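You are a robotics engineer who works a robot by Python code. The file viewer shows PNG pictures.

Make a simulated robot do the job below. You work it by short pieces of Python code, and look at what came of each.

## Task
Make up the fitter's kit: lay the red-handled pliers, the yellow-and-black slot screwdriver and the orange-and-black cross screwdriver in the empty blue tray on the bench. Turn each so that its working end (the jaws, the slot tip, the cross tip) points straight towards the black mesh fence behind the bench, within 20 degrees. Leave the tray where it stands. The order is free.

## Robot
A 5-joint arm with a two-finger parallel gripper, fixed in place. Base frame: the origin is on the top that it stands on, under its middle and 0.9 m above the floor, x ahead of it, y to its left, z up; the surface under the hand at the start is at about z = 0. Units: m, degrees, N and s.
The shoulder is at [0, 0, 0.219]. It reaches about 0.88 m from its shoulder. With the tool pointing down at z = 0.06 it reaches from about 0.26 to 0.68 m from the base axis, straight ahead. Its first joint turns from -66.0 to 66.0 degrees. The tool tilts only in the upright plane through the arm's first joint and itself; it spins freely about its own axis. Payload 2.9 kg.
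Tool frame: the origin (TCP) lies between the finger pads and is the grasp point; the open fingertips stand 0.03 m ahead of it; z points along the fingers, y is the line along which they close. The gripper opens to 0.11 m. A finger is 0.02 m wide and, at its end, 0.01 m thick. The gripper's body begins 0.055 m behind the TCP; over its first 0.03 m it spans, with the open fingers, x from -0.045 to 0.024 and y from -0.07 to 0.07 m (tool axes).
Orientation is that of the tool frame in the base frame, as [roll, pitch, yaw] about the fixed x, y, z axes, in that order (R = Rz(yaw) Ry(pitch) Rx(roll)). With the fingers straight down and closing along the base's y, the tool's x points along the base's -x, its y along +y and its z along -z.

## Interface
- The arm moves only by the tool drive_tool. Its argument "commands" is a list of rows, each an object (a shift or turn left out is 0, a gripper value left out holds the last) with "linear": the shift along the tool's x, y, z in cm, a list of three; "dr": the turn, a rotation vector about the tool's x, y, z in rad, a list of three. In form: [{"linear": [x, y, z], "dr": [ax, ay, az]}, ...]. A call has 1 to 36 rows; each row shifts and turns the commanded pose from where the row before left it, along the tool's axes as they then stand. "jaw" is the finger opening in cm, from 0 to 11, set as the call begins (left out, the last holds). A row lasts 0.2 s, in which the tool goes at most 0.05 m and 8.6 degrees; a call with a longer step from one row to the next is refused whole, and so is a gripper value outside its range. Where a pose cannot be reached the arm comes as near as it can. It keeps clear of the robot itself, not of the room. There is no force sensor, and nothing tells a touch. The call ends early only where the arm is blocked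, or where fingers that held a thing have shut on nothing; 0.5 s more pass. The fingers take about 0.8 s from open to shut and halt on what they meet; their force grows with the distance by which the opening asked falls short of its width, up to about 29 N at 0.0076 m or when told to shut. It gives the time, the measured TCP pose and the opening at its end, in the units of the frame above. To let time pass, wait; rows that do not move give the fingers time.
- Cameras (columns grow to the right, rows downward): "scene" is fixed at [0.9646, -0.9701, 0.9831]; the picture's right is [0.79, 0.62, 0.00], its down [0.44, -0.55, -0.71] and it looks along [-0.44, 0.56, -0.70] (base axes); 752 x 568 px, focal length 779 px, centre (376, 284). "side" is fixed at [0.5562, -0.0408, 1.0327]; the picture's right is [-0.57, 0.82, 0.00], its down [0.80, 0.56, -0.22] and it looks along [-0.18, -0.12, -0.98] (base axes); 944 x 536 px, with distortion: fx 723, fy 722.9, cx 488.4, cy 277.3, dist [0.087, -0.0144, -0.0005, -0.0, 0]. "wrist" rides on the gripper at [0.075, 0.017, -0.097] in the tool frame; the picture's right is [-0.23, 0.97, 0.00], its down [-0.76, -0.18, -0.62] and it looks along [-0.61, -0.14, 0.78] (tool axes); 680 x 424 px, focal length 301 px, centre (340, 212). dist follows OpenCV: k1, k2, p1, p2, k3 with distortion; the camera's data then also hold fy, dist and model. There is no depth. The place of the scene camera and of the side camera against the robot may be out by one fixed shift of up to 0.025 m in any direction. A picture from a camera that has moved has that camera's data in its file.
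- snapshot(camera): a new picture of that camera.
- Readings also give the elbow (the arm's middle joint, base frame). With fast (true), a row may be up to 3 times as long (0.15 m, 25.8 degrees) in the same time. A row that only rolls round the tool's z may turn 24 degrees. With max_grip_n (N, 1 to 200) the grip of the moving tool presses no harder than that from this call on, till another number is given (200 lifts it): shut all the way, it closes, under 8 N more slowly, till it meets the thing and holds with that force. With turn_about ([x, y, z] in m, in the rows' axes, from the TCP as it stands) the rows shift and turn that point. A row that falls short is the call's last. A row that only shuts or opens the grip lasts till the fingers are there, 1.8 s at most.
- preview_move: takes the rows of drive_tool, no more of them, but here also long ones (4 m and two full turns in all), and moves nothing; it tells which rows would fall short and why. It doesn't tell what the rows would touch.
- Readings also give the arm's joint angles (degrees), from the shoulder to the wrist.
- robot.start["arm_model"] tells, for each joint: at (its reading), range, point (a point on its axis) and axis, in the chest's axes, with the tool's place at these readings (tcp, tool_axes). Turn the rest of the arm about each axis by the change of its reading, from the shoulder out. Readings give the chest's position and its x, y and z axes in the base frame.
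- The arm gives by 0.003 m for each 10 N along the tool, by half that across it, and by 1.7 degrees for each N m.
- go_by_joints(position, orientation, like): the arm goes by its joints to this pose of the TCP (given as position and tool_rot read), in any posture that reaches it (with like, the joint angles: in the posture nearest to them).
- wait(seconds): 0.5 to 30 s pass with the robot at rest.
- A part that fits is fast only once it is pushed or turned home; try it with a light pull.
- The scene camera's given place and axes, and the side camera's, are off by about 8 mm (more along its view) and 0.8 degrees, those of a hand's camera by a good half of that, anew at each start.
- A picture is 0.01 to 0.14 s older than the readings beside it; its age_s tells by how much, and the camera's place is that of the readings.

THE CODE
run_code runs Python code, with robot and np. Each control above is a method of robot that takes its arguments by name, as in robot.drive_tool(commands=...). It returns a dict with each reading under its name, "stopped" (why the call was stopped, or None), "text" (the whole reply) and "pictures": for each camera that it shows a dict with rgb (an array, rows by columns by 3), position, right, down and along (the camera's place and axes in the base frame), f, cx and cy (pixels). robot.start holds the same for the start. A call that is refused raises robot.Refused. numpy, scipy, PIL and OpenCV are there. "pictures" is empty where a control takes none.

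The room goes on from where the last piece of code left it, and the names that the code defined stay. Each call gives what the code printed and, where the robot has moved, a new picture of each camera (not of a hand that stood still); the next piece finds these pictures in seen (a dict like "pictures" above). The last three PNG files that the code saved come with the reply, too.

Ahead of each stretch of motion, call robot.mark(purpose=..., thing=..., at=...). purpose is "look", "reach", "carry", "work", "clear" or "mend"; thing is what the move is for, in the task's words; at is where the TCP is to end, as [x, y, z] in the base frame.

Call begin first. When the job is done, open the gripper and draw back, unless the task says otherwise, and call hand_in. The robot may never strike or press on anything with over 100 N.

Request:
begin()

```text
The code runs in /workdir/runs/start0.
clock: 0.0
position: [0.3524, -0.2699, 0.2651]
tool_rot: [-180.0, 0.1, -180.0]
finger_gap: 0.1098
joint angles: [37.4, 14.1, 0.0, 93.7, 0.0, 72.3, -37.5]
elbow: [0.0899, -0.0659, 0.5441]
chest position: [-0.0002, -0.0002, 0.2193]
chest axes: [[1.0, 0.0004, 0.0], [-0.0004, 1.0, 0.0], [0.0, 0.0, 1.0]]
at 0 s; pictures: scene, wrist, side
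```

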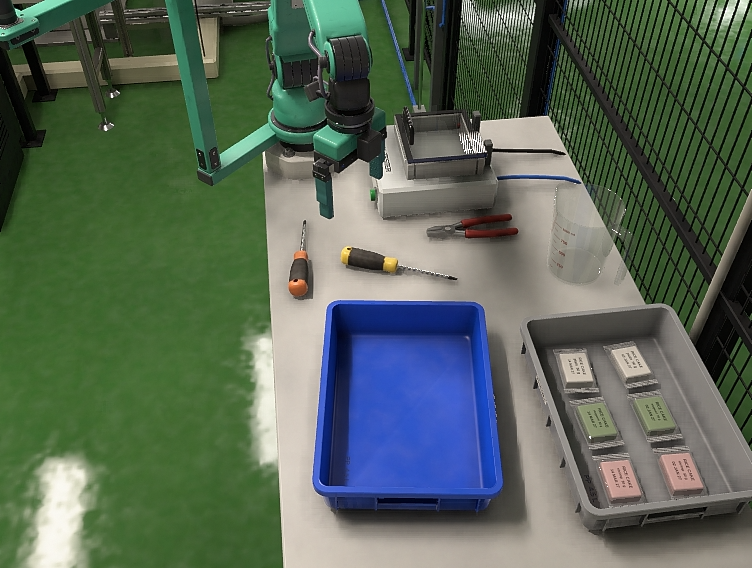

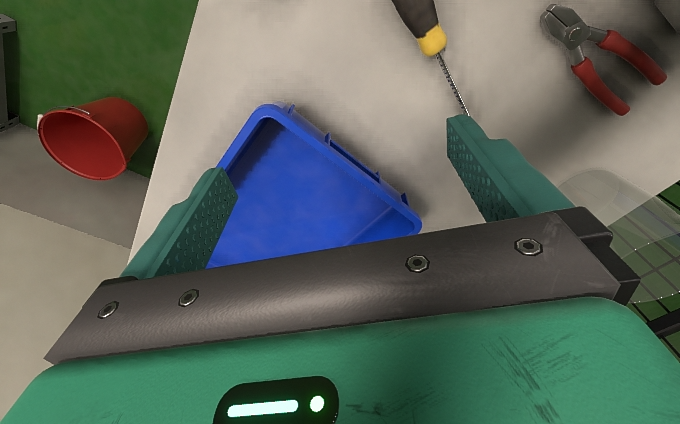

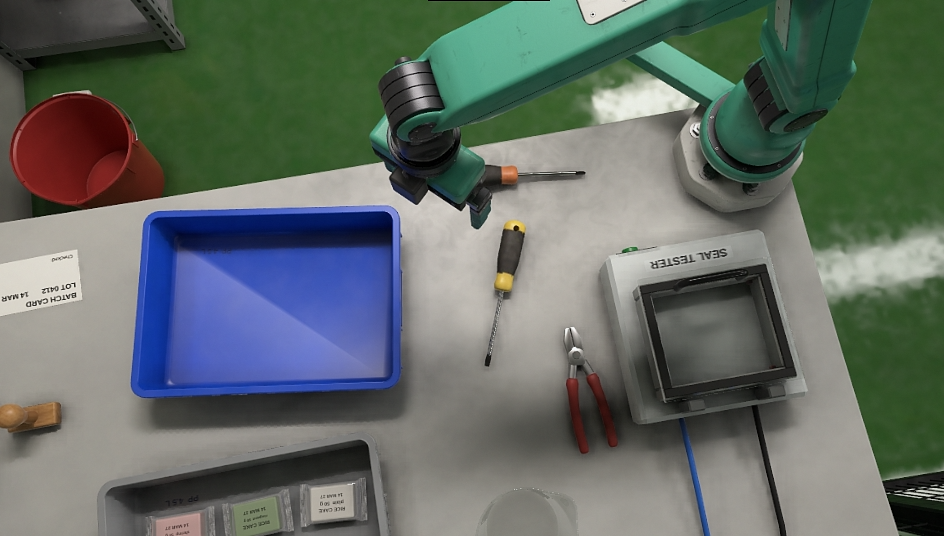

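```python
import cv2, json
from PIL import Image
print(robot.start.keys())
for k,v in robot.start.items():
    if k!='pictures': print(k, v)
for n,p in robot.start['pictures'].items():
    print(n, {k:v for k,v in p.items() if k!='rgb'}, p['rgb'].shape)
print([m for m in dir(robot) if not m.startswith('_')])
P0=robot.start['pictures']
def up(p,box,s,name):
    im=Image.fromarray(p['rgb']).crop(box)
    im=im.resize((im.width*s,im.height*s),Image.BICUBIC); im.save(name)
up(P0['scene'],(250,170,560,330),4,'a.png')
up(P0['side'],(440,140,660,470),4,'b.png')
up(P0['scene'],(0,0,752,568),2,'c.png')
```

```text
dict_keys(['stopped', 'text', 'clock', 'position', 'tool_rot', 'finger_gap', 'joint angles', 'elbow', 'chest position', 'chest axes', 'pictures', 'arm_model'])
stopped None
text clock: 0.0
position: [0.3524, -0.2699, 0.2651]
tool_rot: [-180.0, 0.1, -180.0]
finger_gap: 0.1098
joint angles: [37.4, 14.1, 0.0, 93.7, 0.0, 72.3, -37.5]
elbow: [0.0899, -0.0659, 0.5441]
chest position: [-0.0002, -0.0002, 0.2193]
chest axes: [[1.0, 0.0004, 0.0], [-0.0004, 1.0, 0.0], [0.0, 0.0, 1.0]]
clock 0.0
position [0.3524, -0.2699, 0.2651]
tool_rot [-180.0, 0.1, -180.0]
finger_gap 0.1098
joint angles [37.4, 14.1, 0.0, 93.7, 0.0, 72.3, -37.5]
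elbow [0.0899, -0.0659, 0.5441]
chest position [-0.0002, -0.0002, 0.2193]
chest axes [[1.0, 0.0004, 0.0], [-0.0004, 1.0, 0.0], [0.0, 0.0, 1.0]]
arm_model {'at': [37.45, 14.08, 0.0, 93.66, 0.0, 72.26, -37.47], 'range': [[-64.0, 64.0], [-84.0, 118.0], [0.0, 0.0], [2.0, 147.0], [0.0, 0.0], [-107.0, 124.0], [-172.0, 172.0]], 'point': [[0.0, 0.0, -0.119], [0.0, 0.0, 0.0], [0.0197, -0.0151, 0.0989], [0.0881, -0.0675, 0.3227], [0.1774, -0.1359, 0.3173], [0.3522, -0.2698, 0.2468], [0.3522, -0.2698, 0.1808]], 'axis': [[0.0, 0.0, -1.0], [0.608, 0.7939, 0.0], [0.0, 0.0, 0.0], [0.608, 0.7939, 0.0], [0.0, 0.0, 0.0], [0.608, 0.7939, 0.0], [0.0, 0.0, -1.0]], 'slides': [False, False, False, False, False, False, False], 'tcp': [0.3522, -0.2698, 0.0458], 'tool_axes': [[-1.0, -0.0004, 0.0], [-0.0004, 1.0, 0.0], [0.0, 0.0, -1.0]]}
scene {'position': array([ 0.9646, -0.9701,  0.9831]), 'right': array([0.785 , 0.6195, 0.    ]), 'down': array([ 0.4357, -0.5522, -0.7108]), 'along': array([-0.4403,  0.558 , -0.7034]), 'f': 778.7, 'cx': 376.0, 'cy': 284.0, 'age_s': 0.029} (568, 752, 3)
wrist {'position': array([ 0.2773, -0.2521,  0.3615]), 'right': array([0.2261, 0.9741, 0.0015]), 'down': array([ 0.7613, -0.1777,  0.6235]), 'along': array([ 0.6076, -0.1397, -0.7819]), 'f': 301.0, 'cx': 340.0, 'cy': 212.0, 'age_s': 0.028} (424, 680, 3)
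side {'position': array([ 0.5562, -0.0408,  1.0327]), 'right': array([-0.571,  0.821,  0.   ]), 'down': array([ 0.8013,  0.5573, -0.2176]), 'along': array([-0.1786, -0.1242, -0.976 ]), 'f': 723.0, 'cx': 488.4, 'cy': 277.3, 'fy': 722.9, 'dist': array([ 0.087 , -0.0144, -0.0005, -0.    ,  0.    ]), 'model': 'radial', 'age_s': 0.044} (536, 944, 3)
['Refused', 'start']
at 0 s; pictures: a.png, b.png, c.png
```

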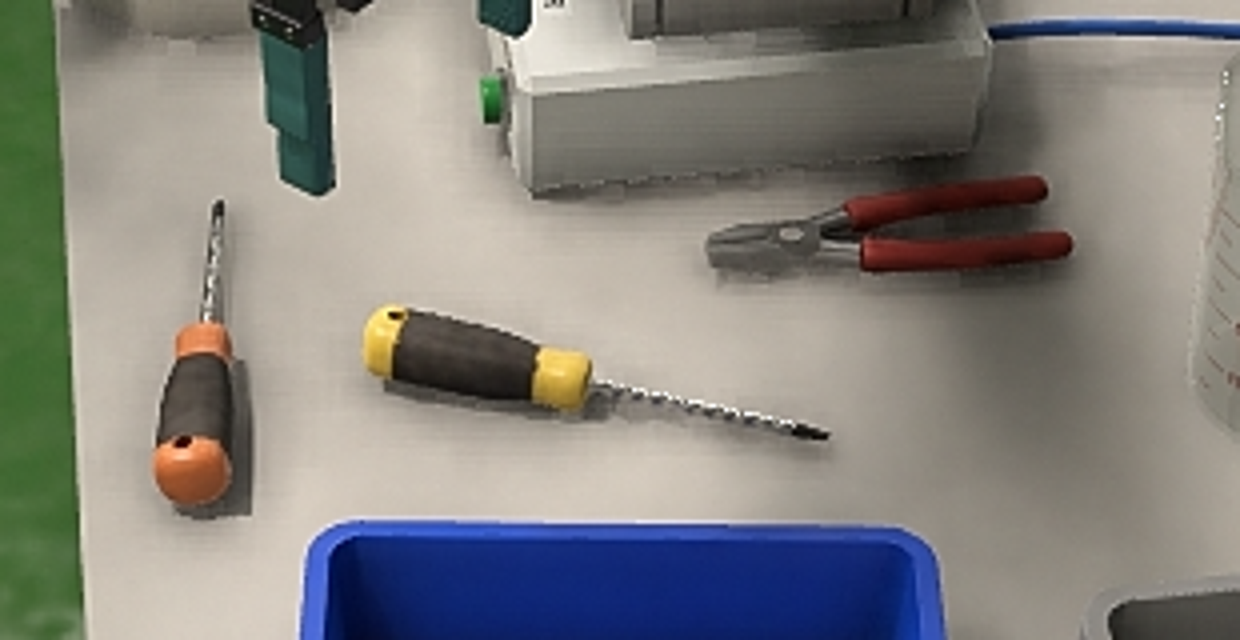

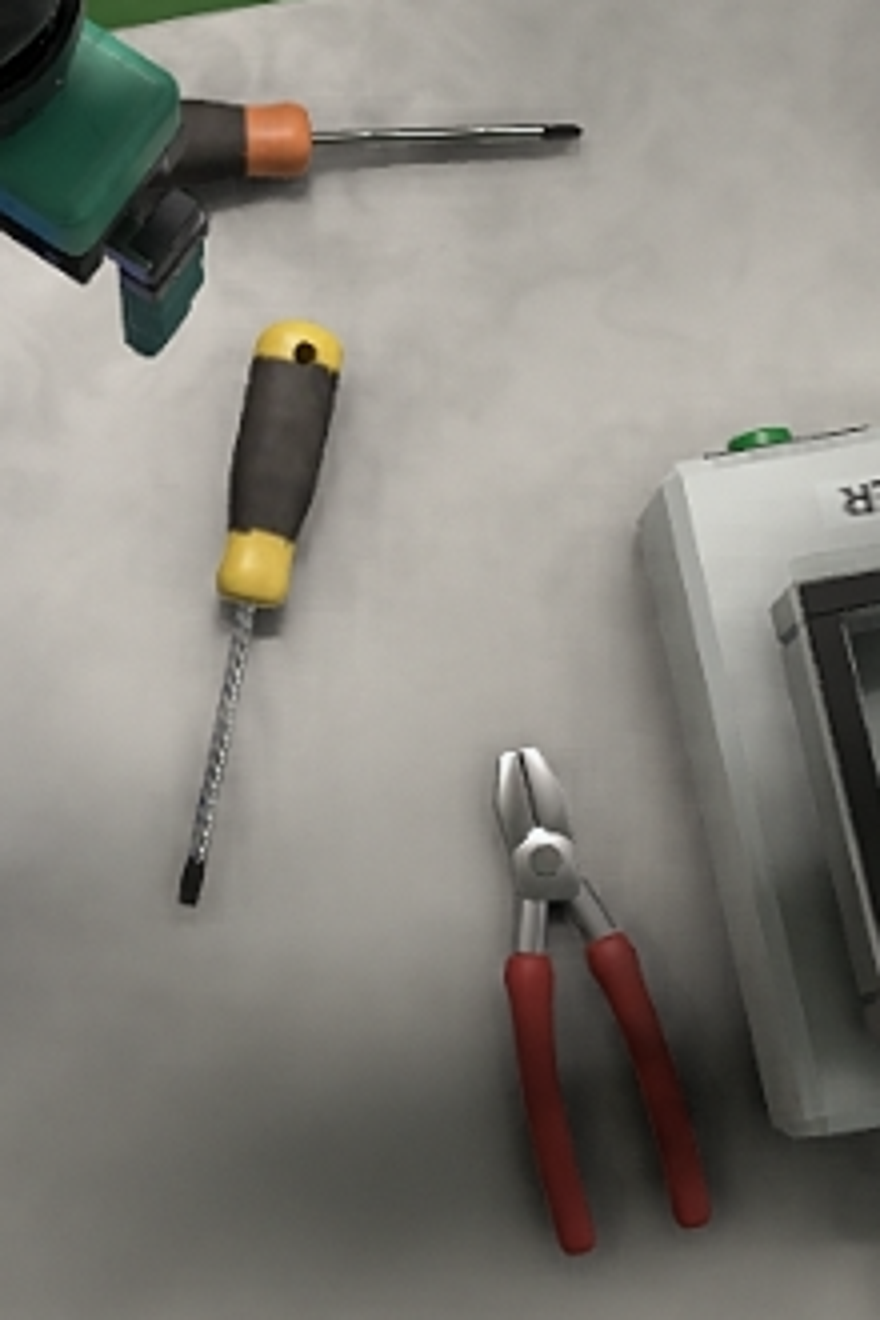

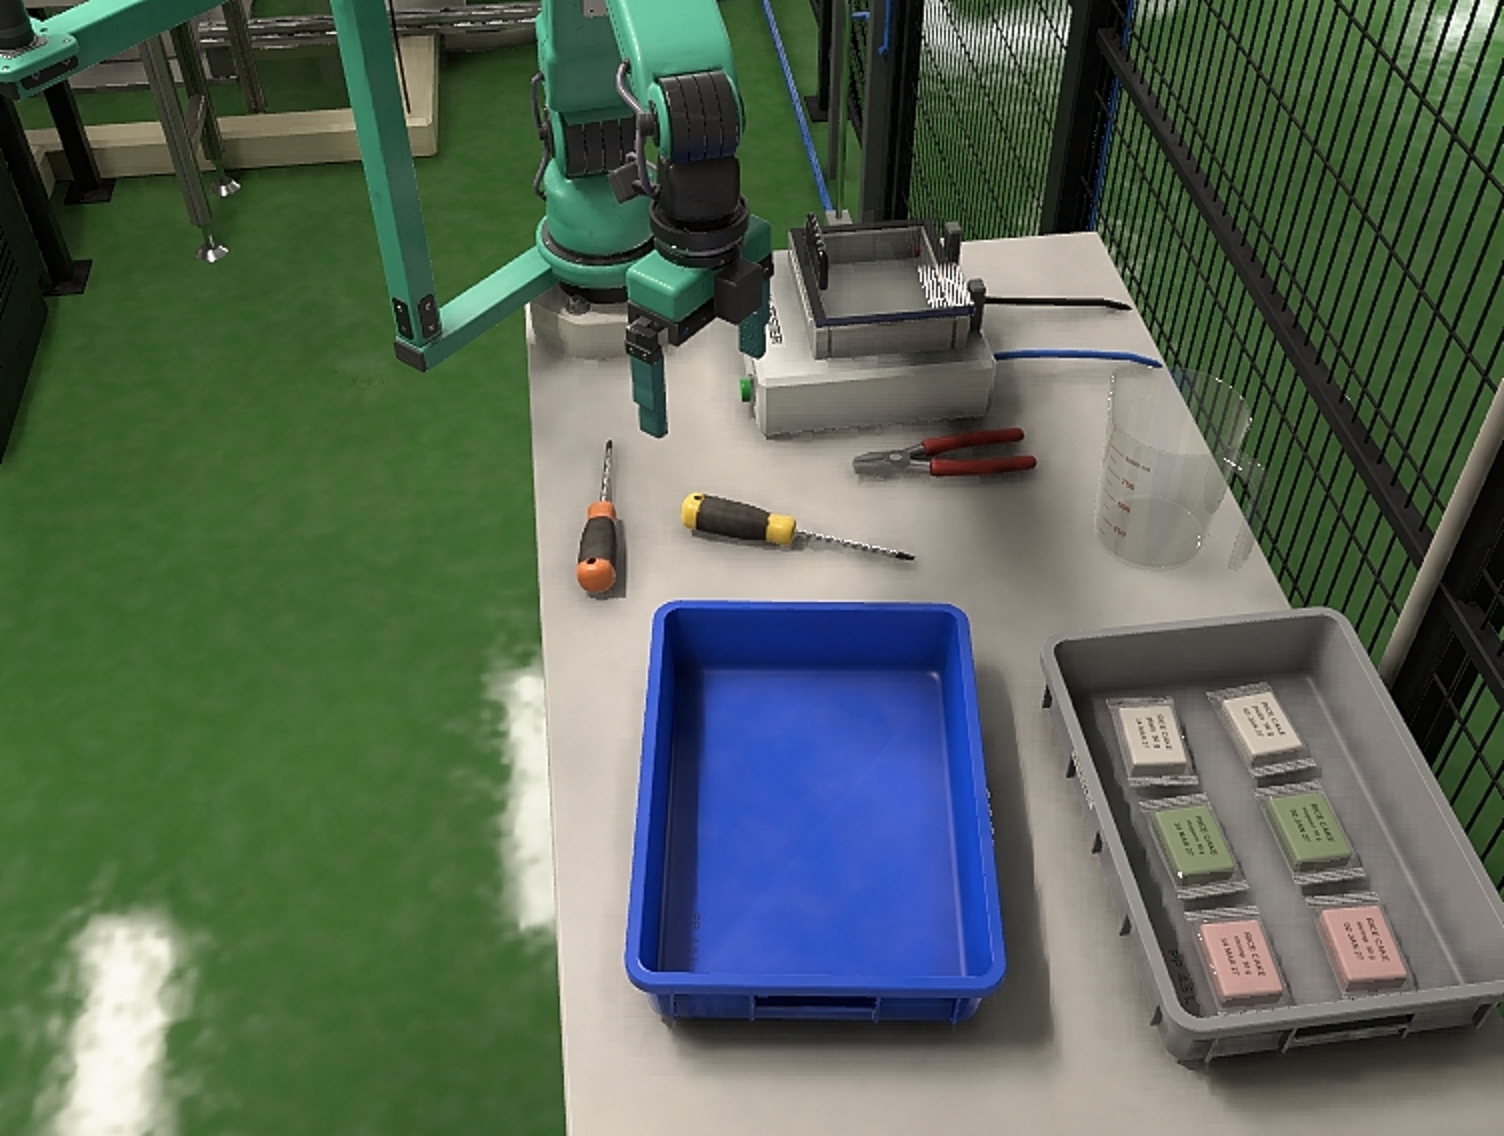

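```python
from scipy.spatial.transform import Rotation as Rot
np.set_printoptions(precision=4,suppress=True)
def ray(p,u,v):
    fx=p['f']; fy=p.get('fy',fx)
    if 'dist' in p and p['dist'] is not None:
        K=np.array([[fx,0,p['cx']],[0,fy,p['cy']],[0,0,1]])
        x,y=cv2.undistortPoints(np.array([[[u,v]]],float),K,np.array(p['dist']))[0,0]
    else: x,y=(u-p['cx'])/fx,(v-p['cy'])/fy
    d=x*np.array(p['right'])+y*np.array(p['down'])+np.array(p['along'])
    return np.array(p['position']),d/np.linalg.norm(d)
def onz(p,u,v,z=0):
    o,d=ray(p,u,v); return o+d*(z-o[2])/d[2]
def proj(p,X):
    X=np.array(X,float)-p['position']; z=X@p['along']; x=X@p['right']/z; y=X@p['down']/z
    if 'dist' in p and p['dist'] is not None:
        k1,k2,p1,p2,k3=p['dist']; r2=x*x+y*y; s=1+k1*r2+k2*r2*r2+k3*r2**3
        x,y=x*s+2*p1*x*y+p2*(r2+2*x*x), y*s+p1*(r2+2*y*y)+2*p2*x*y
    return np.array([p['f']*x+p['cx'],p.get('fy',p['f'])*y+p['cy']])
def tri(obs):
    A=np.zeros((3,3));b=np.zeros(3);R=[]
    for p,u,v in obs:
        o,d=ray(p,u,v);M=np.eye(3)-np.outer(d,d);A+=M;b+=M@o;R.append((o,M))
    X=np.linalg.solve(A,b); return X,[round(float(np.linalg.norm(M@(X-o))),4) for o,M in R]
S,D,W=P0['scene'],P0['side'],P0['wrist']
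sa=lambda x,y:(250+x/4,170+y/4)
sb=lambda x,y:(440+x/4,140+y/4)
pts={'or_tip':(sa(219,200),sb(582,131)),'or_neck':(sa(208,327),sb(311,138)),
'ye_tip':(sa(830,436),sb(187,904)),'ye_neck':(sa(592,383),sb(246,603)),'ye_hole':(sa(396,315),sb(305,352)),
'pl_piv':(sa(792,234),sb(545,859)),'pl_tip':(sa(708,245),sb(519,749)),'pl_h1':(sa(1072,243),sb(578,1252)),'pl_h2':(sa(1047,187),sb(695,1226))}
for k,(a,b) in pts.items():
    print(k,tri([(S,*a),(D,*b)]),onz(S,*a,0.01),onz(D,*b,0.01))
print('bench front edge scene',onz(S,264,170),onz(S,283,566))
print('bench back edge scene',onz(S,549,117),onz(S,645,302))
print('bench front side',onz(D,0,222),onz(D,680,110))
print('bench end side',onz(D,795,190),onz(D,884,535))
up(W,(340,0,680,212),4,'a.png')
up(D,(110,180,430,420),4,'b.png')
up(S,(290,280,530,530),4,'c.png')
```

```text
or_tip (array([ 0.1485, -0.1464,  0.0121]), [0.0076, 0.0076]) [ 0.1379 -0.1453  0.01  ] [ 0.1551 -0.1433  0.01  ]
or_neck (array([ 0.2128, -0.2256,  0.0229]), [0.0066, 0.0066]) [ 0.1951 -0.2164  0.01  ] [ 0.2149 -0.2248  0.01  ]
ye_tip (array([ 0.4708, -0.1018,  0.0164]), [0.0057, 0.0057]) [ 0.462  -0.0979  0.01  ] [ 0.4755 -0.0997  0.01  ]
ye_neck (array([ 0.3713, -0.1454,  0.0223]), [0.0059, 0.0059]) [ 0.3577 -0.1363  0.01  ] [ 0.3746 -0.1441  0.01  ]
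ye_hole (array([ 0.286 , -0.1788,  0.0386]), [0.0066, 0.0066]) [ 0.2582 -0.156   0.01  ] [ 0.2847 -0.1797  0.01  ]
pl_piv (array([ 0.3866, -0.0084,  0.0261]), [0.0068, 0.0068]) [0.3701 0.0058 0.01  ] [ 0.3902 -0.0051  0.01  ]
pl_tip (array([ 0.3589, -0.0371,  0.0236]), [0.007, 0.007]) [ 0.3432 -0.0256  0.01  ] [ 0.3627 -0.0341  0.01  ]
pl_h1 (array([0.4907, 0.0733, 0.0217]), [0.0067, 0.0067]) [0.4787 0.0832 0.01  ] [0.4961 0.0774 0.01  ]
pl_h2 (array([0.4606, 0.1007, 0.0223]), [0.007, 0.007]) [0.4476 0.1116 0.01  ] [0.4659 0.1054 0.01  ]
bench front edge scene [-0.0475 -0.0684 -0.    ] [ 0.5796 -0.6795  0.    ]
bench back edge scene [0.3234 0.4824 0.    ] [0.7474 0.0668 0.    ]
bench front side [ 0.7015 -0.7951  0.    ] [-0.0145 -0.0815  0.    ]
bench end side [-0.0004  0.1247  0.    ] [0.3554 0.4539 0.    ]
at 0 s; pictures: a.png, b.png, c.png
```

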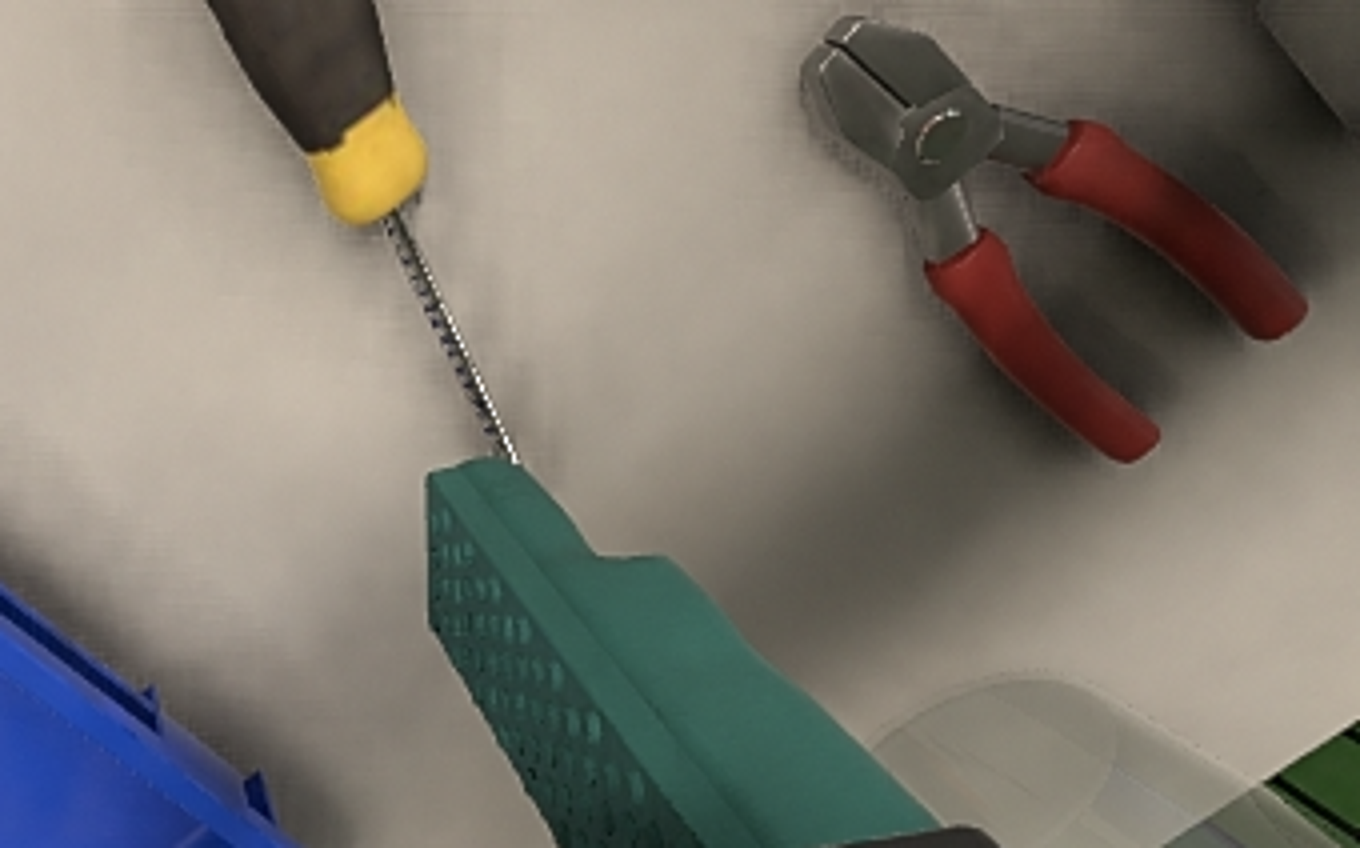

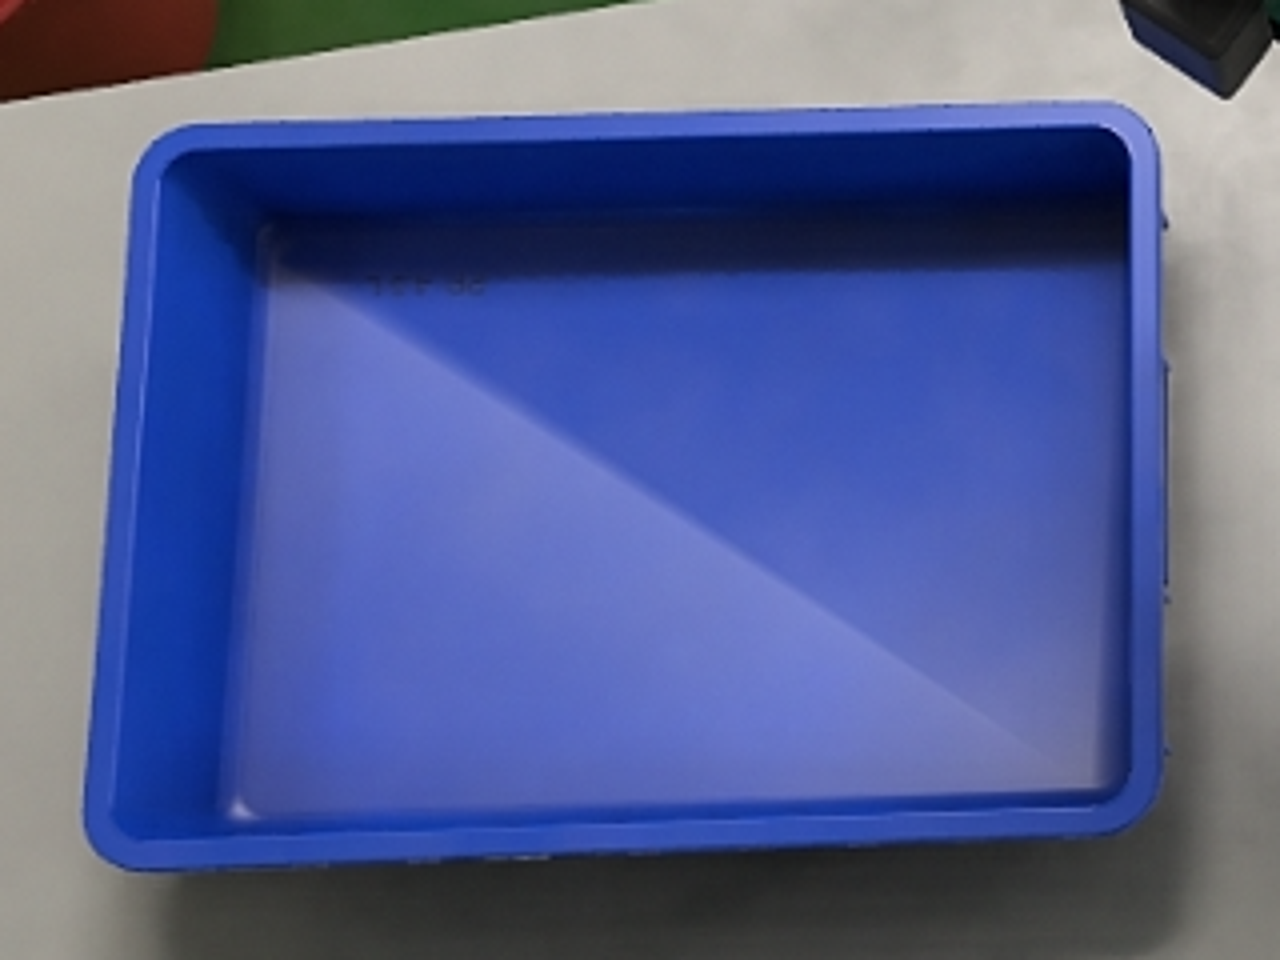

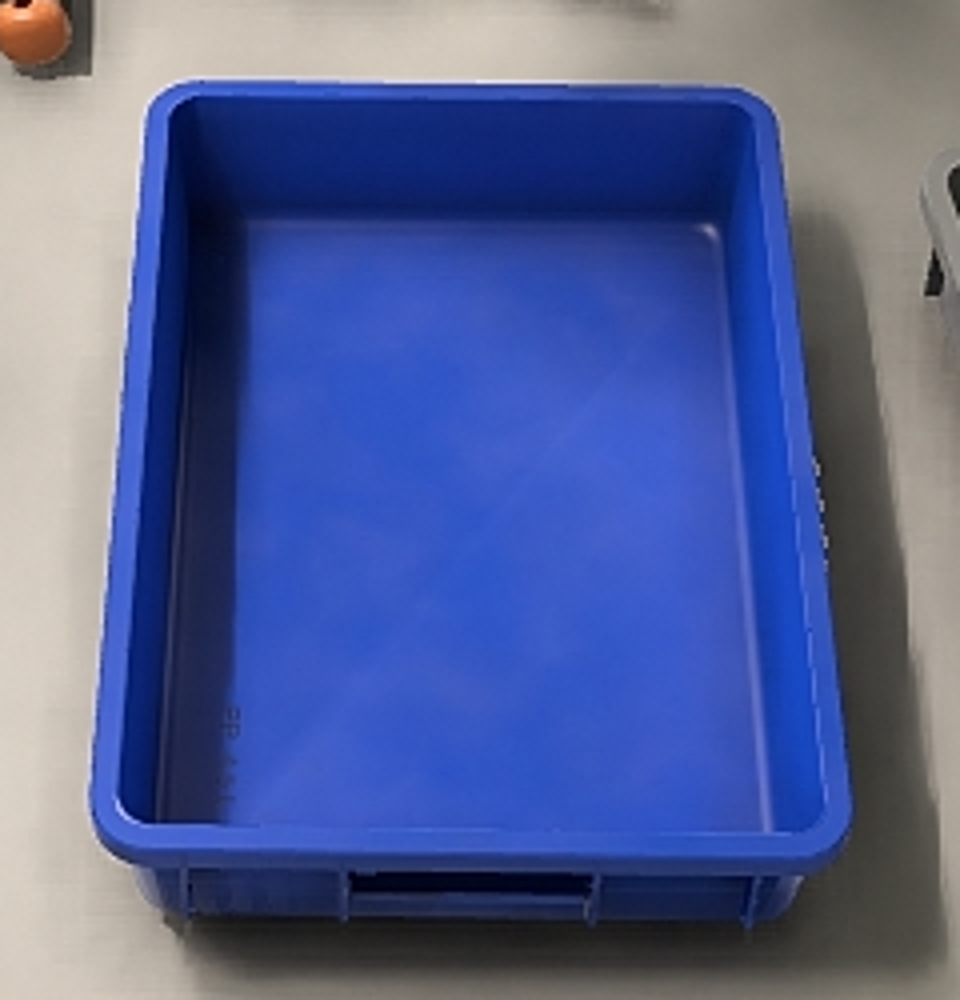

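```python
from PIL import ImageDraw
def Rof(r): return Rot.from_euler('xyz',r,degrees=True).as_matrix()
def upm(p,box,s,name,marks=(),gain=1.0):
    a=np.clip(255*(p['rgb']/255.)**(1/gain),0,255).astype(np.uint8)
    im=Image.fromarray(a).crop(box)
    im=im.resize((im.width*s,im.height*s),Image.BICUBIC); d=ImageDraw.Draw(im)
    for X in marks:
        u,v=proj(p,X); x,y=(u-box[0])*s,(v-box[1])*s
        d.line([x-5,y,x+5,y],fill=(255,0,255)); d.line([x,y-5,x,y+5],fill=(255,0,255))
    im.save(name)
def tips(r):
    R=Rof(r['tool_rot']);t=np.array(r['position']);g=r['finger_gap']/2
    return [t+R@np.array([x,s*y,0.03]) for s in(-1,1) for x in(-.01,.01) for y in(g,g+.01)]
T0=tips(robot.start)
print(np.array(T0))
upm(S,(290,100,410,230),8,'a.png',T0,1.4)
upm(D,(360,100,520,240),7,'b.png',T0,1.4)
upm(W,(150,80,550,280),3,'c.png',T0,1.4)
tb=lambda x,y:(110+x/4,180+y/4); tc=lambda x,y:(290+x/4,280+y/4)
tray={'t1':(tc(170,97),tb(1130,123)),'t2':(tc(752,102),tb(1130,803)),'t3':(tc(828,832),tb(104,842)),'t4':(tc(115,825),tb(162,153))}
for k,(a,b) in tray.items(): print(k,tri([(S,*a),(D,*b)]))
wa=lambda x,y:(340+x/4,y/4)
wp={'ye_neck':wa(392,215),'pl_piv':wa(942,135),'pl_tip':wa(828,42),'pl_h1':wa(1145,448),'pl_h2':wa(1290,325)}
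for k,w in wp.items(): print(k,onz(W,*w,0.012),tri([(W,*w),(D,*pts[k][1])]))
# fence rail direction
o,d1=ray(S,551,20);o,d2=ray(S,712,282); n=np.cross(d1,d2); v=np.cross(n,[0,0,1]); print('fence dir',np.degrees(np.arctan2(v[1],v[0])))
```

```text
[[ 0.3625 -0.3248  0.2351]
 [ 0.3625 -0.3348  0.2351]
 [ 0.3425 -0.3248  0.2351]
 [ 0.3425 -0.3348  0.2351]
 [ 0.3625 -0.215   0.2351]
 [ 0.3625 -0.205   0.2351]
 [ 0.3425 -0.215   0.2351]
 [ 0.3425 -0.205   0.2351]]
t1 (array([ 0.3745, -0.3281,  0.0741]), [0.005, 0.005])
t2 (array([ 0.5623, -0.188 ,  0.0789]), [0.005, 0.005])
t3 (array([ 0.7592, -0.4497,  0.0768]), [0.0028, 0.0028])
t4 (array([ 0.5726, -0.59  ,  0.071 ]), [0.0033, 0.0033])
ye_neck [ 0.3658 -0.1668  0.012 ] (array([ 0.3719, -0.1525, -0.0268]), [0.0061, 0.0061])
pl_piv [ 0.3787 -0.0309  0.012 ] (array([ 0.3871, -0.0057, -0.0246]), [0.003, 0.003])
pl_tip [ 0.3512 -0.0628  0.012 ] (array([ 0.3578, -0.0361, -0.0326]), [0.0038, 0.0038])
pl_h1 [0.4789 0.0472 0.012 ] (array([ 0.4966,  0.079 , -0.0224]), [0.0032, 0.0032])
pl_h2 [0.4499 0.0741 0.012 ] (array([ 0.4652,  0.1084, -0.0227]), [0.0026, 0.0026])
fence dir 135.36739748181404
at 0 s; pictures: a.png, b.png, c.png
```

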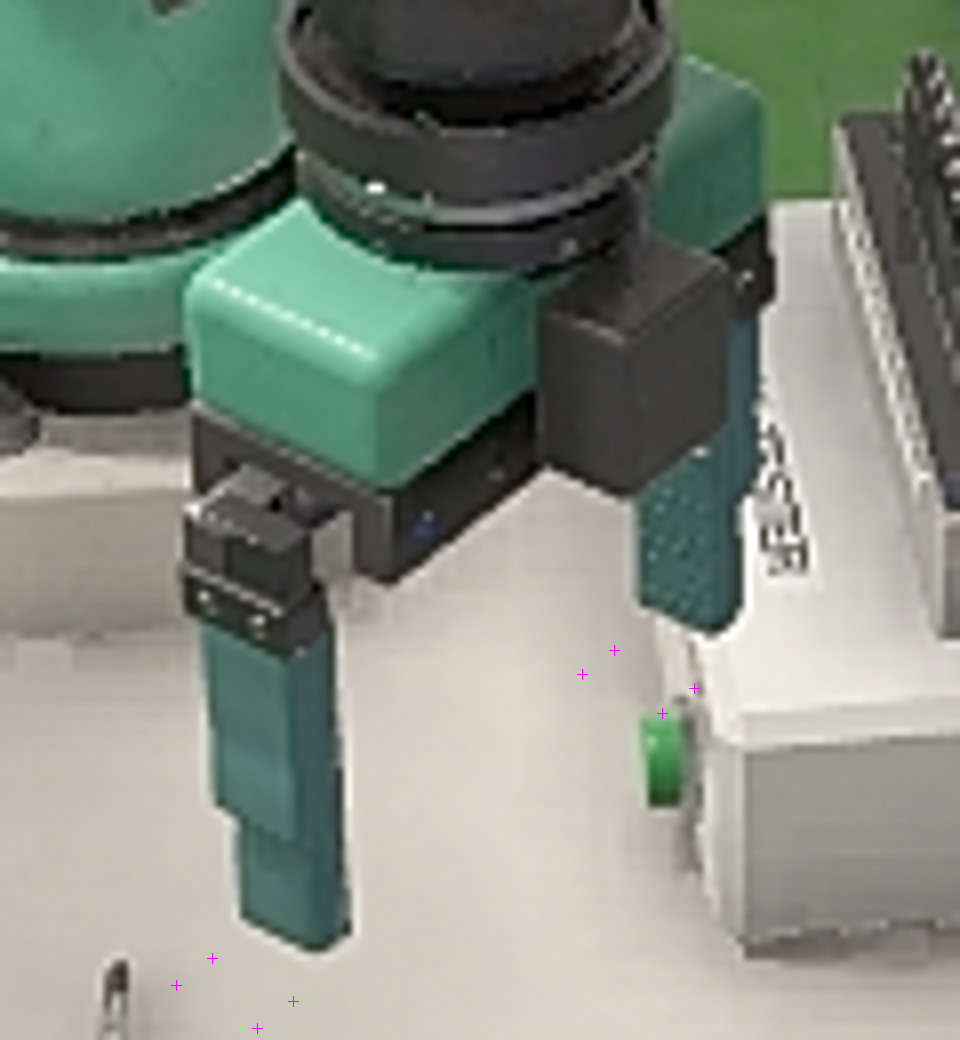

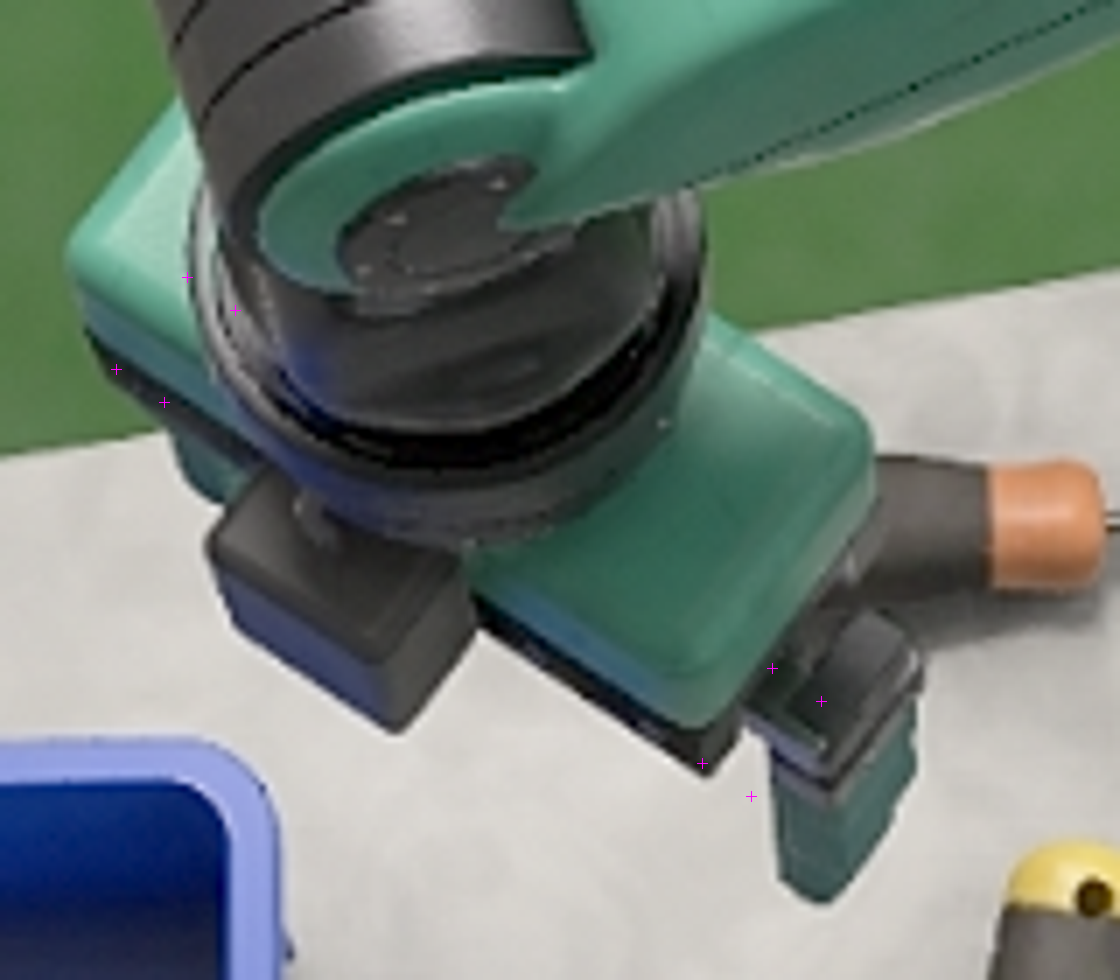

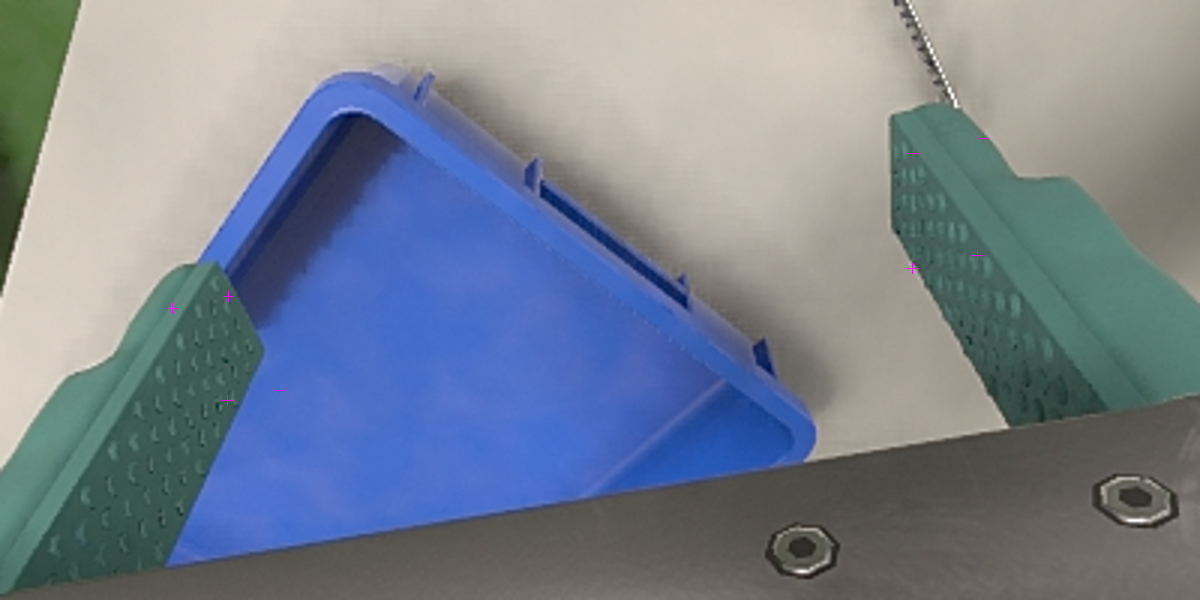

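```python
from scipy.optimize import least_squares
def pose(r): return np.array(r['position']),Rof(r['tool_rot'])
t0,R0=pose(robot.start)
Wt=dict(position=R0.T@(W['position']-t0),right=R0.T@W['right'],down=R0.T@W['down'],along=R0.T@W['along'])
def cam(name,x,r=None):
    if name=='wrist':
        t,R=pose(r); dR=Rot.from_rotvec(x[18:21]).as_matrix()
        c=dict(f=W['f'],cx=W['cx'],cy=W['cy'],position=t+R@(Wt['position']+x[15:18]))
        for k in('right','down','along'): c[k]=R@dR@Wt[k]
        return c
    b,i=(S,3) if name=='scene' else (D,9)
    c={k:v for k,v in b.items() if k!='rgb'}; dR=Rot.from_rotvec(x[i+3:i+6]).as_matrix()
    c['position']=b['position']+x[:3]+x[i:i+3]
    for k in('right','down','along'): c[k]=dR@b[k]
    return c
r0=robot.start
def tp(r,x,s,o,z=0.03):
    t,R=pose(r); return t+R@np.array([x*.01,s*(r['finger_gap']/2+o*.01),z])
known=[] # cam, reading, X, uv, sigma
f=lambda x,y:(290+x/8,100+y/8)
for a,uv in [((1,-1,1),(243,918)),((-1,-1,1),(318,955)),((-1,-1,0),(351,933)),((1,1,0),(640,603)),((-1,1,0),(712,638)),((-1,1,1),(742,615))]: known.append(('scene',r0,tp(r0,*a),f(*uv),1))
f=lambda x,y:(360+x/7,100+y/7)
for a,uv in [((-1,1,0),(781,880)),((-1,1,1),(827,909)),((-1,-1,1),(185,482))]: known.append(('side',r0,tp(r0,*a),f(*uv),1))
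f=lambda x,y:(150+x/3,80+y/3)
for a,uv in [((1,-1,0),(217,260)),((-1,-1,0),(265,350)),((1,1,0),(891,115)),((-1,1,0),(891,228))]: known.append(('wrist',r0,tp(r0,*a),f(*uv),1.5))
obs={}
for k,(a,b) in {**pts,**tray}.items(): obs[k]=[('scene',r0,a,1),('side',r0,b,1)]
for k,w in wp.items(): obs[k].append(('wrist',r0,w,1.5))
obs['t1'].append(('wrist',r0,f(345,98),2)); obs['t2'].append(('wrist',r0,f(803,437),3))
zprior={'pl_h1':(0.008,0.004),'pl_h2':(0.008,0.004),'ye_neck':(0.015,0.004),'or_neck':(0.015,0.004)}
def solve():
    keys=list(obs)
    X0=np.concatenate([tri([(cam(c,np.zeros(21),r),*uv) for c,r,uv,s in obs[k]])[0] for k in keys])
    sig=np.r_[[.014]*3,[.007]*3,[np.radians(.6)]*3,[.007]*3,[np.radians(.6)]*3,[.004]*3,[np.radians(.4)]*3]
    def res(v):
        x=v[:21];out=[x/sig]
        for c,r,X,uv,s in known: out.append((proj(cam(c,x,r),X)-uv)/s)
        for i,k in enumerate(keys):
            X=v[21+3*i:24+3*i]
            for c,r,uv,s in obs[k]: out.append((proj(cam(c,x,r),X)-uv)/s)
            if k in zprior: out.append([(X[2]-zprior[k][0])/zprior[k][1]])
        return np.concatenate(out)
    o=least_squares(res,np.r_[np.zeros(21),X0],x_scale=.01)
    C=np.sqrt(np.diag(np.linalg.inv(o.jac.T@o.jac)))
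    print('cost',o.cost,len(o.fun),'max',np.abs(o.fun[21:]).max()); print(o.x[:21]/sig)
    PT={k:o.x[21+3*i:24+3*i] for i,k in enumerate(keys)}
    for i,k in enumerate(keys): print(k,PT[k],C[21+3*i:24+3*i])
    return o.x[:21],PT
xc,PT=solve()
zp=zprior; zprior={}; solve(); zprior=zp
```

```text
cost 9.247663097990038 117 max 0.8777489784537617
[-0.7735 -1.0722  0.0594 -0.1351 -0.1201  0.1985 -0.7328 -0.6671 -0.8238
 -0.2516 -0.416  -0.1687 -0.3571 -0.3657  0.3073 -1.1911  0.4248 -1.5129
  0.0466  0.5421 -0.2505]
or_tip [ 0.1456 -0.1667  0.0063] [0.0026 0.0022 0.004 ]
or_neck [ 0.2093 -0.246   0.0169] [0.0021 0.0019 0.0027]
ye_tip [ 0.467  -0.1218  0.0075] [0.0019 0.002  0.0033]
ye_neck [ 0.3683 -0.1656  0.0162] [0.0015 0.0015 0.0023]
ye_hole [ 0.2824 -0.1992  0.0324] [0.0019 0.0018 0.0033]
pl_piv [ 0.3824 -0.0277  0.0155] [0.0016 0.0022 0.0029]
pl_tip [ 0.3552 -0.0575  0.0133] [0.0016 0.002  0.003 ]
pl_h1 [0.4867 0.0557 0.0088] [0.002  0.0025 0.0025]
pl_h2 [0.4566 0.0833 0.0091] [0.002  0.0027 0.0025]
t1 [ 0.3708 -0.3486  0.0701] [0.0014 0.0013 0.0024]
t2 [ 0.5583 -0.2086  0.071 ] [0.0017 0.0016 0.0026]
t3 [ 0.7554 -0.4718  0.0731] [0.0027 0.0024 0.0036]
t4 [ 0.5682 -0.6114  0.0698] [0.0024 0.0024 0.0035]
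cost 8.489139219788559 113 max 0.9891707618883174
[-0.8047 -0.9951 -0.2835 -0.1713 -0.1039 -0.0543 -0.4642 -0.4391 -0.7979
 -0.231  -0.3937 -0.0874 -0.5943 -0.283   0.3903 -1.13    0.4182 -1.4842
 -0.0178  0.2484 -0.1629]
or_tip [ 0.1471 -0.1676  0.0095] [0.0029 0.0023 0.0048]
or_neck [ 0.2106 -0.2465  0.0206] [0.0024 0.0019 0.0041]
ye_tip [ 0.4664 -0.1228  0.0098] [0.0019 0.0021 0.0039]
ye_neck [ 0.3683 -0.1663  0.019 ] [0.0015 0.0016 0.0034]
ye_hole [ 0.2829 -0.1998  0.0348] [0.002  0.0018 0.0038]
pl_piv [ 0.3823 -0.0293  0.0184] [0.0016 0.0025 0.0037]
pl_tip [ 0.3553 -0.0589  0.0162] [0.0016 0.0023 0.0038]
pl_h1 [0.4859 0.0535 0.012 ] [0.0021 0.0031 0.0039]
pl_h2 [0.456  0.0808 0.0125] [0.002  0.0034 0.004 ]
t1 [ 0.3708 -0.3483  0.0714] [0.0014 0.0014 0.0026]
t2 [ 0.5573 -0.2089  0.0724] [0.0019 0.0017 0.0029]
t3 [ 0.7536 -0.4711  0.0738] [0.003  0.0025 0.0036]
t4 [ 0.5676 -0.6102  0.071 ] [0.0025 0.0026 0.0036]
at 0 s; pictures: none, as the robot has not moved
```

```python
Sc,Dc,Wc=cam('scene',xc),cam('side',xc),cam('wrist',xc,r0)
ang=lambda v:np.degrees(np.arctan2(v[1],v[0]))
N=np.linalg.norm
ye_end=onz(Dc,*sb(303,321),.018); print('ye end',ye_end,'len',N(ye_end-PT['ye_tip']),'ang',ang(PT['ye_tip']-ye_end),'handle',N(ye_end-PT['ye_neck']))
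for a,b in [((255,348),(342,362)),((232,460),(322,478)),((229,533),(294,545)),((218,580),(289,592))]:
    A,B=onz(Dc,*sb(*a),.018),onz(Dc,*sb(*b),.018); print(' w',N(A-B),(A+B)/2,N((A+B)/2-ye_end))
or_cap=onz(Sc,*sa(192,470),.017); print('or cap',or_cap,'len',N(or_cap-PT['or_tip']),ang(PT['or_tip']-or_cap),ang(PT['or_tip']-PT['or_neck']))
print('or hole',onz(Sc,*sa(182,442),.031))
A,B=onz(Dc,*sb(190,99),.017),onz(Dc,*sb(190,183),.017); print(' or w',N(A-B),(A+B)/2)
hm=(PT['pl_h1']+PT['pl_h2'])/2; print('pl len',N(hm-PT['pl_tip']),ang(PT['pl_tip']-hm),ang(PT['pl_piv']-hm))
for a,b in [((511,865),(578,852)),((504,970),(634,942)),((514,1060),(664,1030)),((535,1160),(690,1130)),((556,1240),(711,1210))]:
    A,B=onz(Dc,*sb(*a),.009),onz(Dc,*sb(*b),.009); print(' pl w',N(A-B),(A+B)/2,N((A+B)/2-PT['pl_tip']))
print('tray',N(PT['t1']-PT['t2']),N(PT['t2']-PT['t3']),ang(PT['t2']-PT['t1']),ang(PT['t3']-PT['t4']),ang(PT['t4']-PT['t1']))
TC=np.mean([PT[k] for k in tray],0);print(TC,N(TC[:2]))
ta=np.radians(36.8);U=np.array([np.cos(ta),np.sin(ta),0]);V=np.array([np.sin(ta),-np.cos(ta),0])
tr=lambda X:np.array([(X-TC)@U,(X-TC)@V,X[2]])
for uv in[(258,215),(222,820),(1112,795)]:print('floor side',tr(onz(Dc,*tb(*uv),.004)))
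for uv in[(200,212),(725,215),(775,830),(158,820)]:print('floor scene',tr(onz(Sc,*tc(*uv),.004)))
print('tester',onz(Sc,*sa(532,195)),onz(Sc,*sa(975,150)),tri([(Sc,*sa(530,92)),(Dc,*sb(678,462))]))
print('tester top',tri([(Sc,408,161),(Dc,641,293)]))
print('jug',onz(Sc,575,264),onz(Dc,525,488,.16),onz(Sc,590,205,.16))
```

```text
ye end [ 0.2695 -0.2084  0.018 ] len 0.2158800167466101 ang 23.66312910200641 handle 0.10772801330620016
 w 0.03210628750004179 [ 0.2811 -0.2024  0.018 ] 0.013019662301714068
 w 0.03317119436863971 [ 0.3208 -0.1845  0.018 ] 0.05656388764508542
 w 0.02376237204342853 [ 0.3453 -0.1743  0.018 ] 0.08310205668733348
 w 0.02579202083616935 [ 0.3611 -0.1668  0.018 ] 0.10060871722310356
or cap [ 0.2642 -0.3181  0.017 ] len 0.1925652332534671 128.06219548467408 128.74930061728634
or hole [ 0.2594 -0.3177  0.031 ]
 or w 0.032796379651436336 [ 0.236  -0.2823  0.017 ]
pl len 0.17234854535659042 -132.51747982739548 -132.54564344238833
 pl w 0.024162077391773312 [ 0.3814 -0.0276  0.009 ] 0.0399942028397787
 pl w 0.04672246299844202 [ 0.405  -0.0018  0.009 ] 0.07479910318283906
 pl w 0.05332044068837899 [0.4267 0.0206 0.009 ] 0.1059348785382043
 pl w 0.05455135990475679 [0.4504 0.0457 0.009 ] 0.1404274633585492
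 pl w 0.054173440572146236 [0.4686 0.066  0.009 ] 0.16772988534126138
tray 0.23401689493352026 0.3288179609477936 36.74146979634839 36.72702898122799 -53.08772456282236
[ 0.5632 -0.4101  0.071 ] 0.6966801696283482
floor side [-0.1131  0.1602  0.004 ]
floor side [0.1054 0.1585 0.004 ]
floor side [ 0.1085 -0.1488  0.004 ]
floor scene [-0.1069 -0.1606  0.004 ]
floor scene [ 0.112  -0.1628  0.004 ]
floor scene [0.1099 0.1239 0.004 ]
floor scene [-0.1077  0.1238  0.004 ]
tester [ 0.2575 -0.0655  0.    ] [0.4093 0.0956 0.    ] (array([ 0.2525, -0.0659,  0.0627]), [0.003, 0.003])
tester top (array([ 0.2781, -0.0084,  0.1116]), [0.0054, 0.0054])
jug [0.6116 0.049  0.    ] [0.5674 0.0039 0.16  ] [0.6202 0.0234 0.16  ]
at 0 s; pictures: none, as the robot has not moved
```

```python
cur=robot.start
def Rtool(p,psi,tilt=0):
    az=np.arctan2(p[1],p[0])
    ax=np.array([np.sin(az),-np.cos(az),0])   # +tilt: fingers lean outward
    return Rot.from_rotvec(ax*np.radians(tilt)).as_matrix()@Rot.from_euler('z',psi,degrees=True).as_matrix()@np.diag([-1.,1,-1])
def state(r):
    t,R=pose(r); az=np.arctan2(t[1],t[0]); rad=np.array([np.cos(az),np.sin(az),0])
    tilt=np.degrees(np.arctan2(R[:,2]@rad,-R[2,2]))
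    M=Rot.from_rotvec(-np.array([np.sin(az),-np.cos(az),0])*np.radians(tilt)).as_matrix()@R
    return t,ang(-M[:,0]),tilt
def plan(wps,r=None,v=0.04,w=7.8,blend=0.04,ramp=2.0):
    # wps: (x,y,z,psi,tilt); rounded corners, eased ends
    r=r or cur; t,psi,tilt=state(r)
    Q=[np.r_[t,psi,tilt]]+[np.array(q,float) for q in wps]
    path=[Q[0]]
    for i in range(1,len(Q)-1):
        a,b,c=Q[i-1],Q[i],Q[i+1]
        p1=b+(a-b)*min(.5,blend/max(N((a-b)[:3]),1e-6)); p2=b+(c-b)*min(.5,blend/max(N((c-b)[:3]),1e-6))
        path+=[(1-s)**2*p1+2*s*(1-s)*b+s*s*p2 for s in np.linspace(0,1,20)]
    path=np.array(path+[Q[-1]]); d=np.diff(path,axis=0)
    c=np.r_[0,np.cumsum(np.maximum(N(d[:,:3],axis=1)/v,N(d[:,3:],axis=1)/w)+1e-9)]
    for n in range(1,80):
        k=np.arange(n)+.5; sp=np.minimum(1,np.minimum(k,n-k)/ramp+.12)
        if sp.sum()>=c[-1]: break
    s=np.cumsum(sp)/sp.sum()*c[-1]
    q=np.stack([np.interp(s,c,path[:,j]) for j in range(5)],1)
    p,R=pose(r); rows=[]
    for e in q:
        R2=Rtool(e[:3],e[3],e[4])
        rows.append(dict(linear=(100*R.T@(e[:3]-p)).tolist(),dr=Rot.from_matrix(R.T@R2).as_rotvec().tolist())); p,R=e[:3],R2
    return rows,q
def go(wps,jaw=None,grip=None,**k):
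    global cur
    rows,q=plan(wps,**k); a={}
    if jaw is not None:a['jaw']=jaw
    if grip is not None:a['max_grip_n']=grip
    cur=robot.drive_tool(commands=rows,**a); print(len(rows),'rows',cur['stopped'],state(cur),cur['finger_gap'],cur['joint angles']); return cur
def longrows(wps):
    p,R=pose(cur);rows=[]
    for e in wps:
        e=np.array(e,float);R2=Rtool(e[:3],e[3],e[4])
        rows.append(dict(linear=(100*R.T@(e[:3]-p)).tolist(),dr=Rot.from_matrix(R.T@R2).as_rotvec().tolist())); p,R=e[:3],R2
    return rows
tw=lambda u,v,z:np.r_[(TC+u*U+v*V)[:2],z]
yd=np.array([np.cos(np.radians(23.7)),np.sin(np.radians(23.7)),0]); yg=ye_end+yd*0.058+np.array([0,.001,0]); print(yg)
print(robot.preview_move(commands=longrows([(*yg[:2],.1,23.7,0),(*yg[:2],.035,23.7,0),(*yg[:2],.15,23.7,0),(*tw(-.05,-.06,.15),55,0),(*tw(-.05,-.06,.04),55,0),(*tw(0,-.015,.15),55,5),(*tw(0,-.015,.04),55,4)]))['text'])
```

```text
[ 0.3226 -0.1841  0.018 ]
every row is in reach
at 0 s; pictures: scene, wrist, side
```

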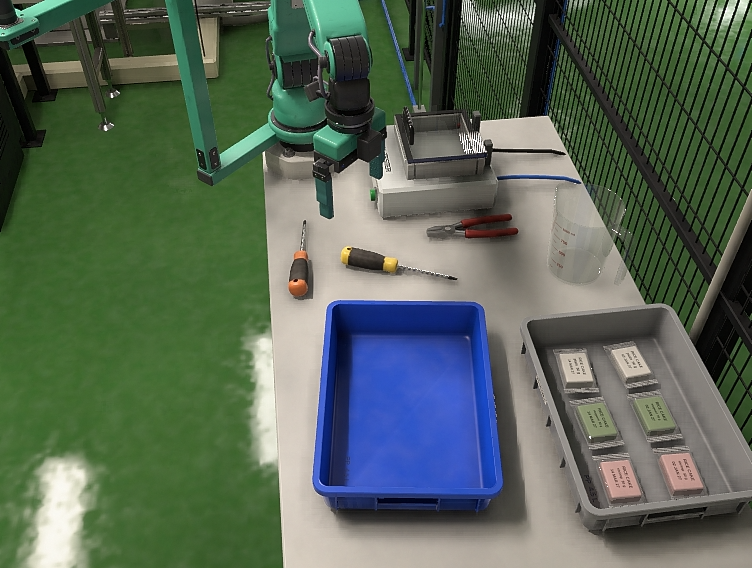

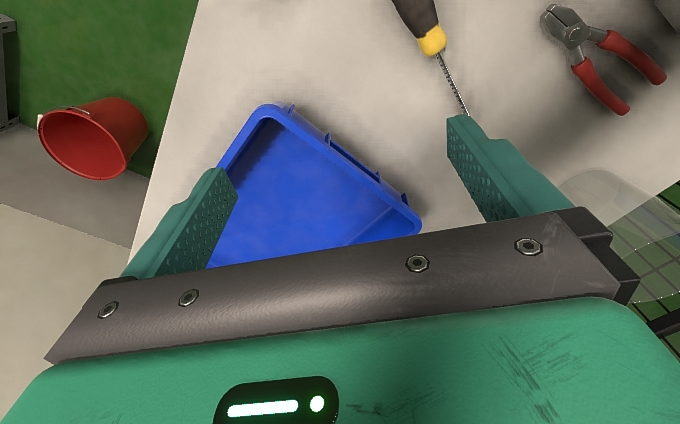

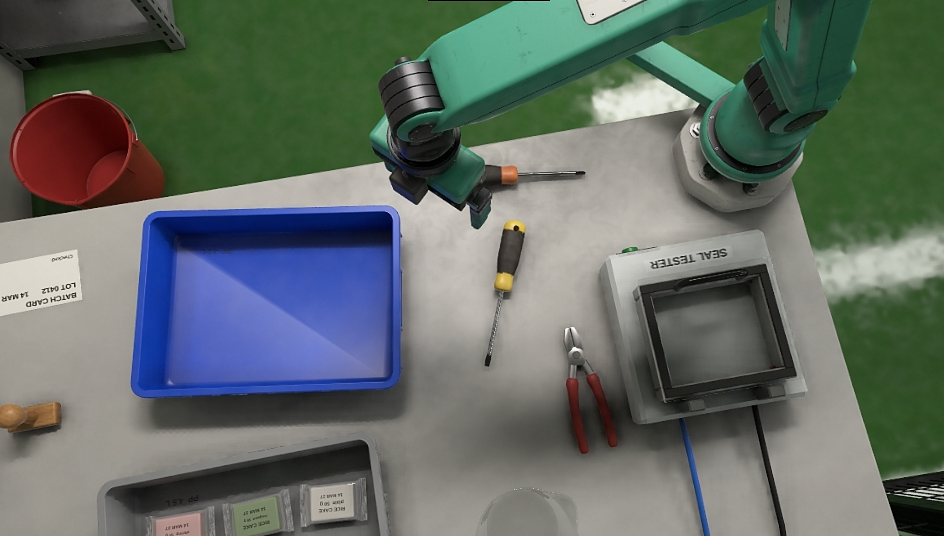

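```python
robot.mark(purpose='reach',thing='yellow-and-black slot screwdriver',at=[float(yg[0]),float(yg[1]),0.036])
r1=go([(*yg[:2],.14,23.7,0),(*yg[:2],.09,23.7,0)],jaw=6.0)
def snaps():
    return {c:robot.snapshot(camera=c)['pictures'][c] for c in('scene','side','wrist')}
def cc(P,name,r): 
    c=cam(name,xc,r); c['rgb']=P[name]['rgb']; return c
P1=snaps()
mk=tips(r1)+[PT['ye_hole'],PT['ye_neck'],PT['ye_tip'],ye_end,yg]
upm(cc(P1,'wrist',r1),(170,0,510,260),4,'a.png',mk,1.3)
upm(cc(P1,'scene',r1),(280,180,470,310),7,'b.png',mk,1.3)
upm(cc(P1,'side',r1),(420,140,600,380),5,'c.png',mk,1.3)
```

```text
7 rows None (array([ 0.3226, -0.1844,  0.09  ]), np.float64(23.7999313121757), np.float64(0.0594085913693684)) 0.0605 [29.7, 17.9, 0.0, 122.6, 0.0, 39.5, -53.5]
at 2 s; pictures: scene, wrist, side, a.png, b.png, c.png
```

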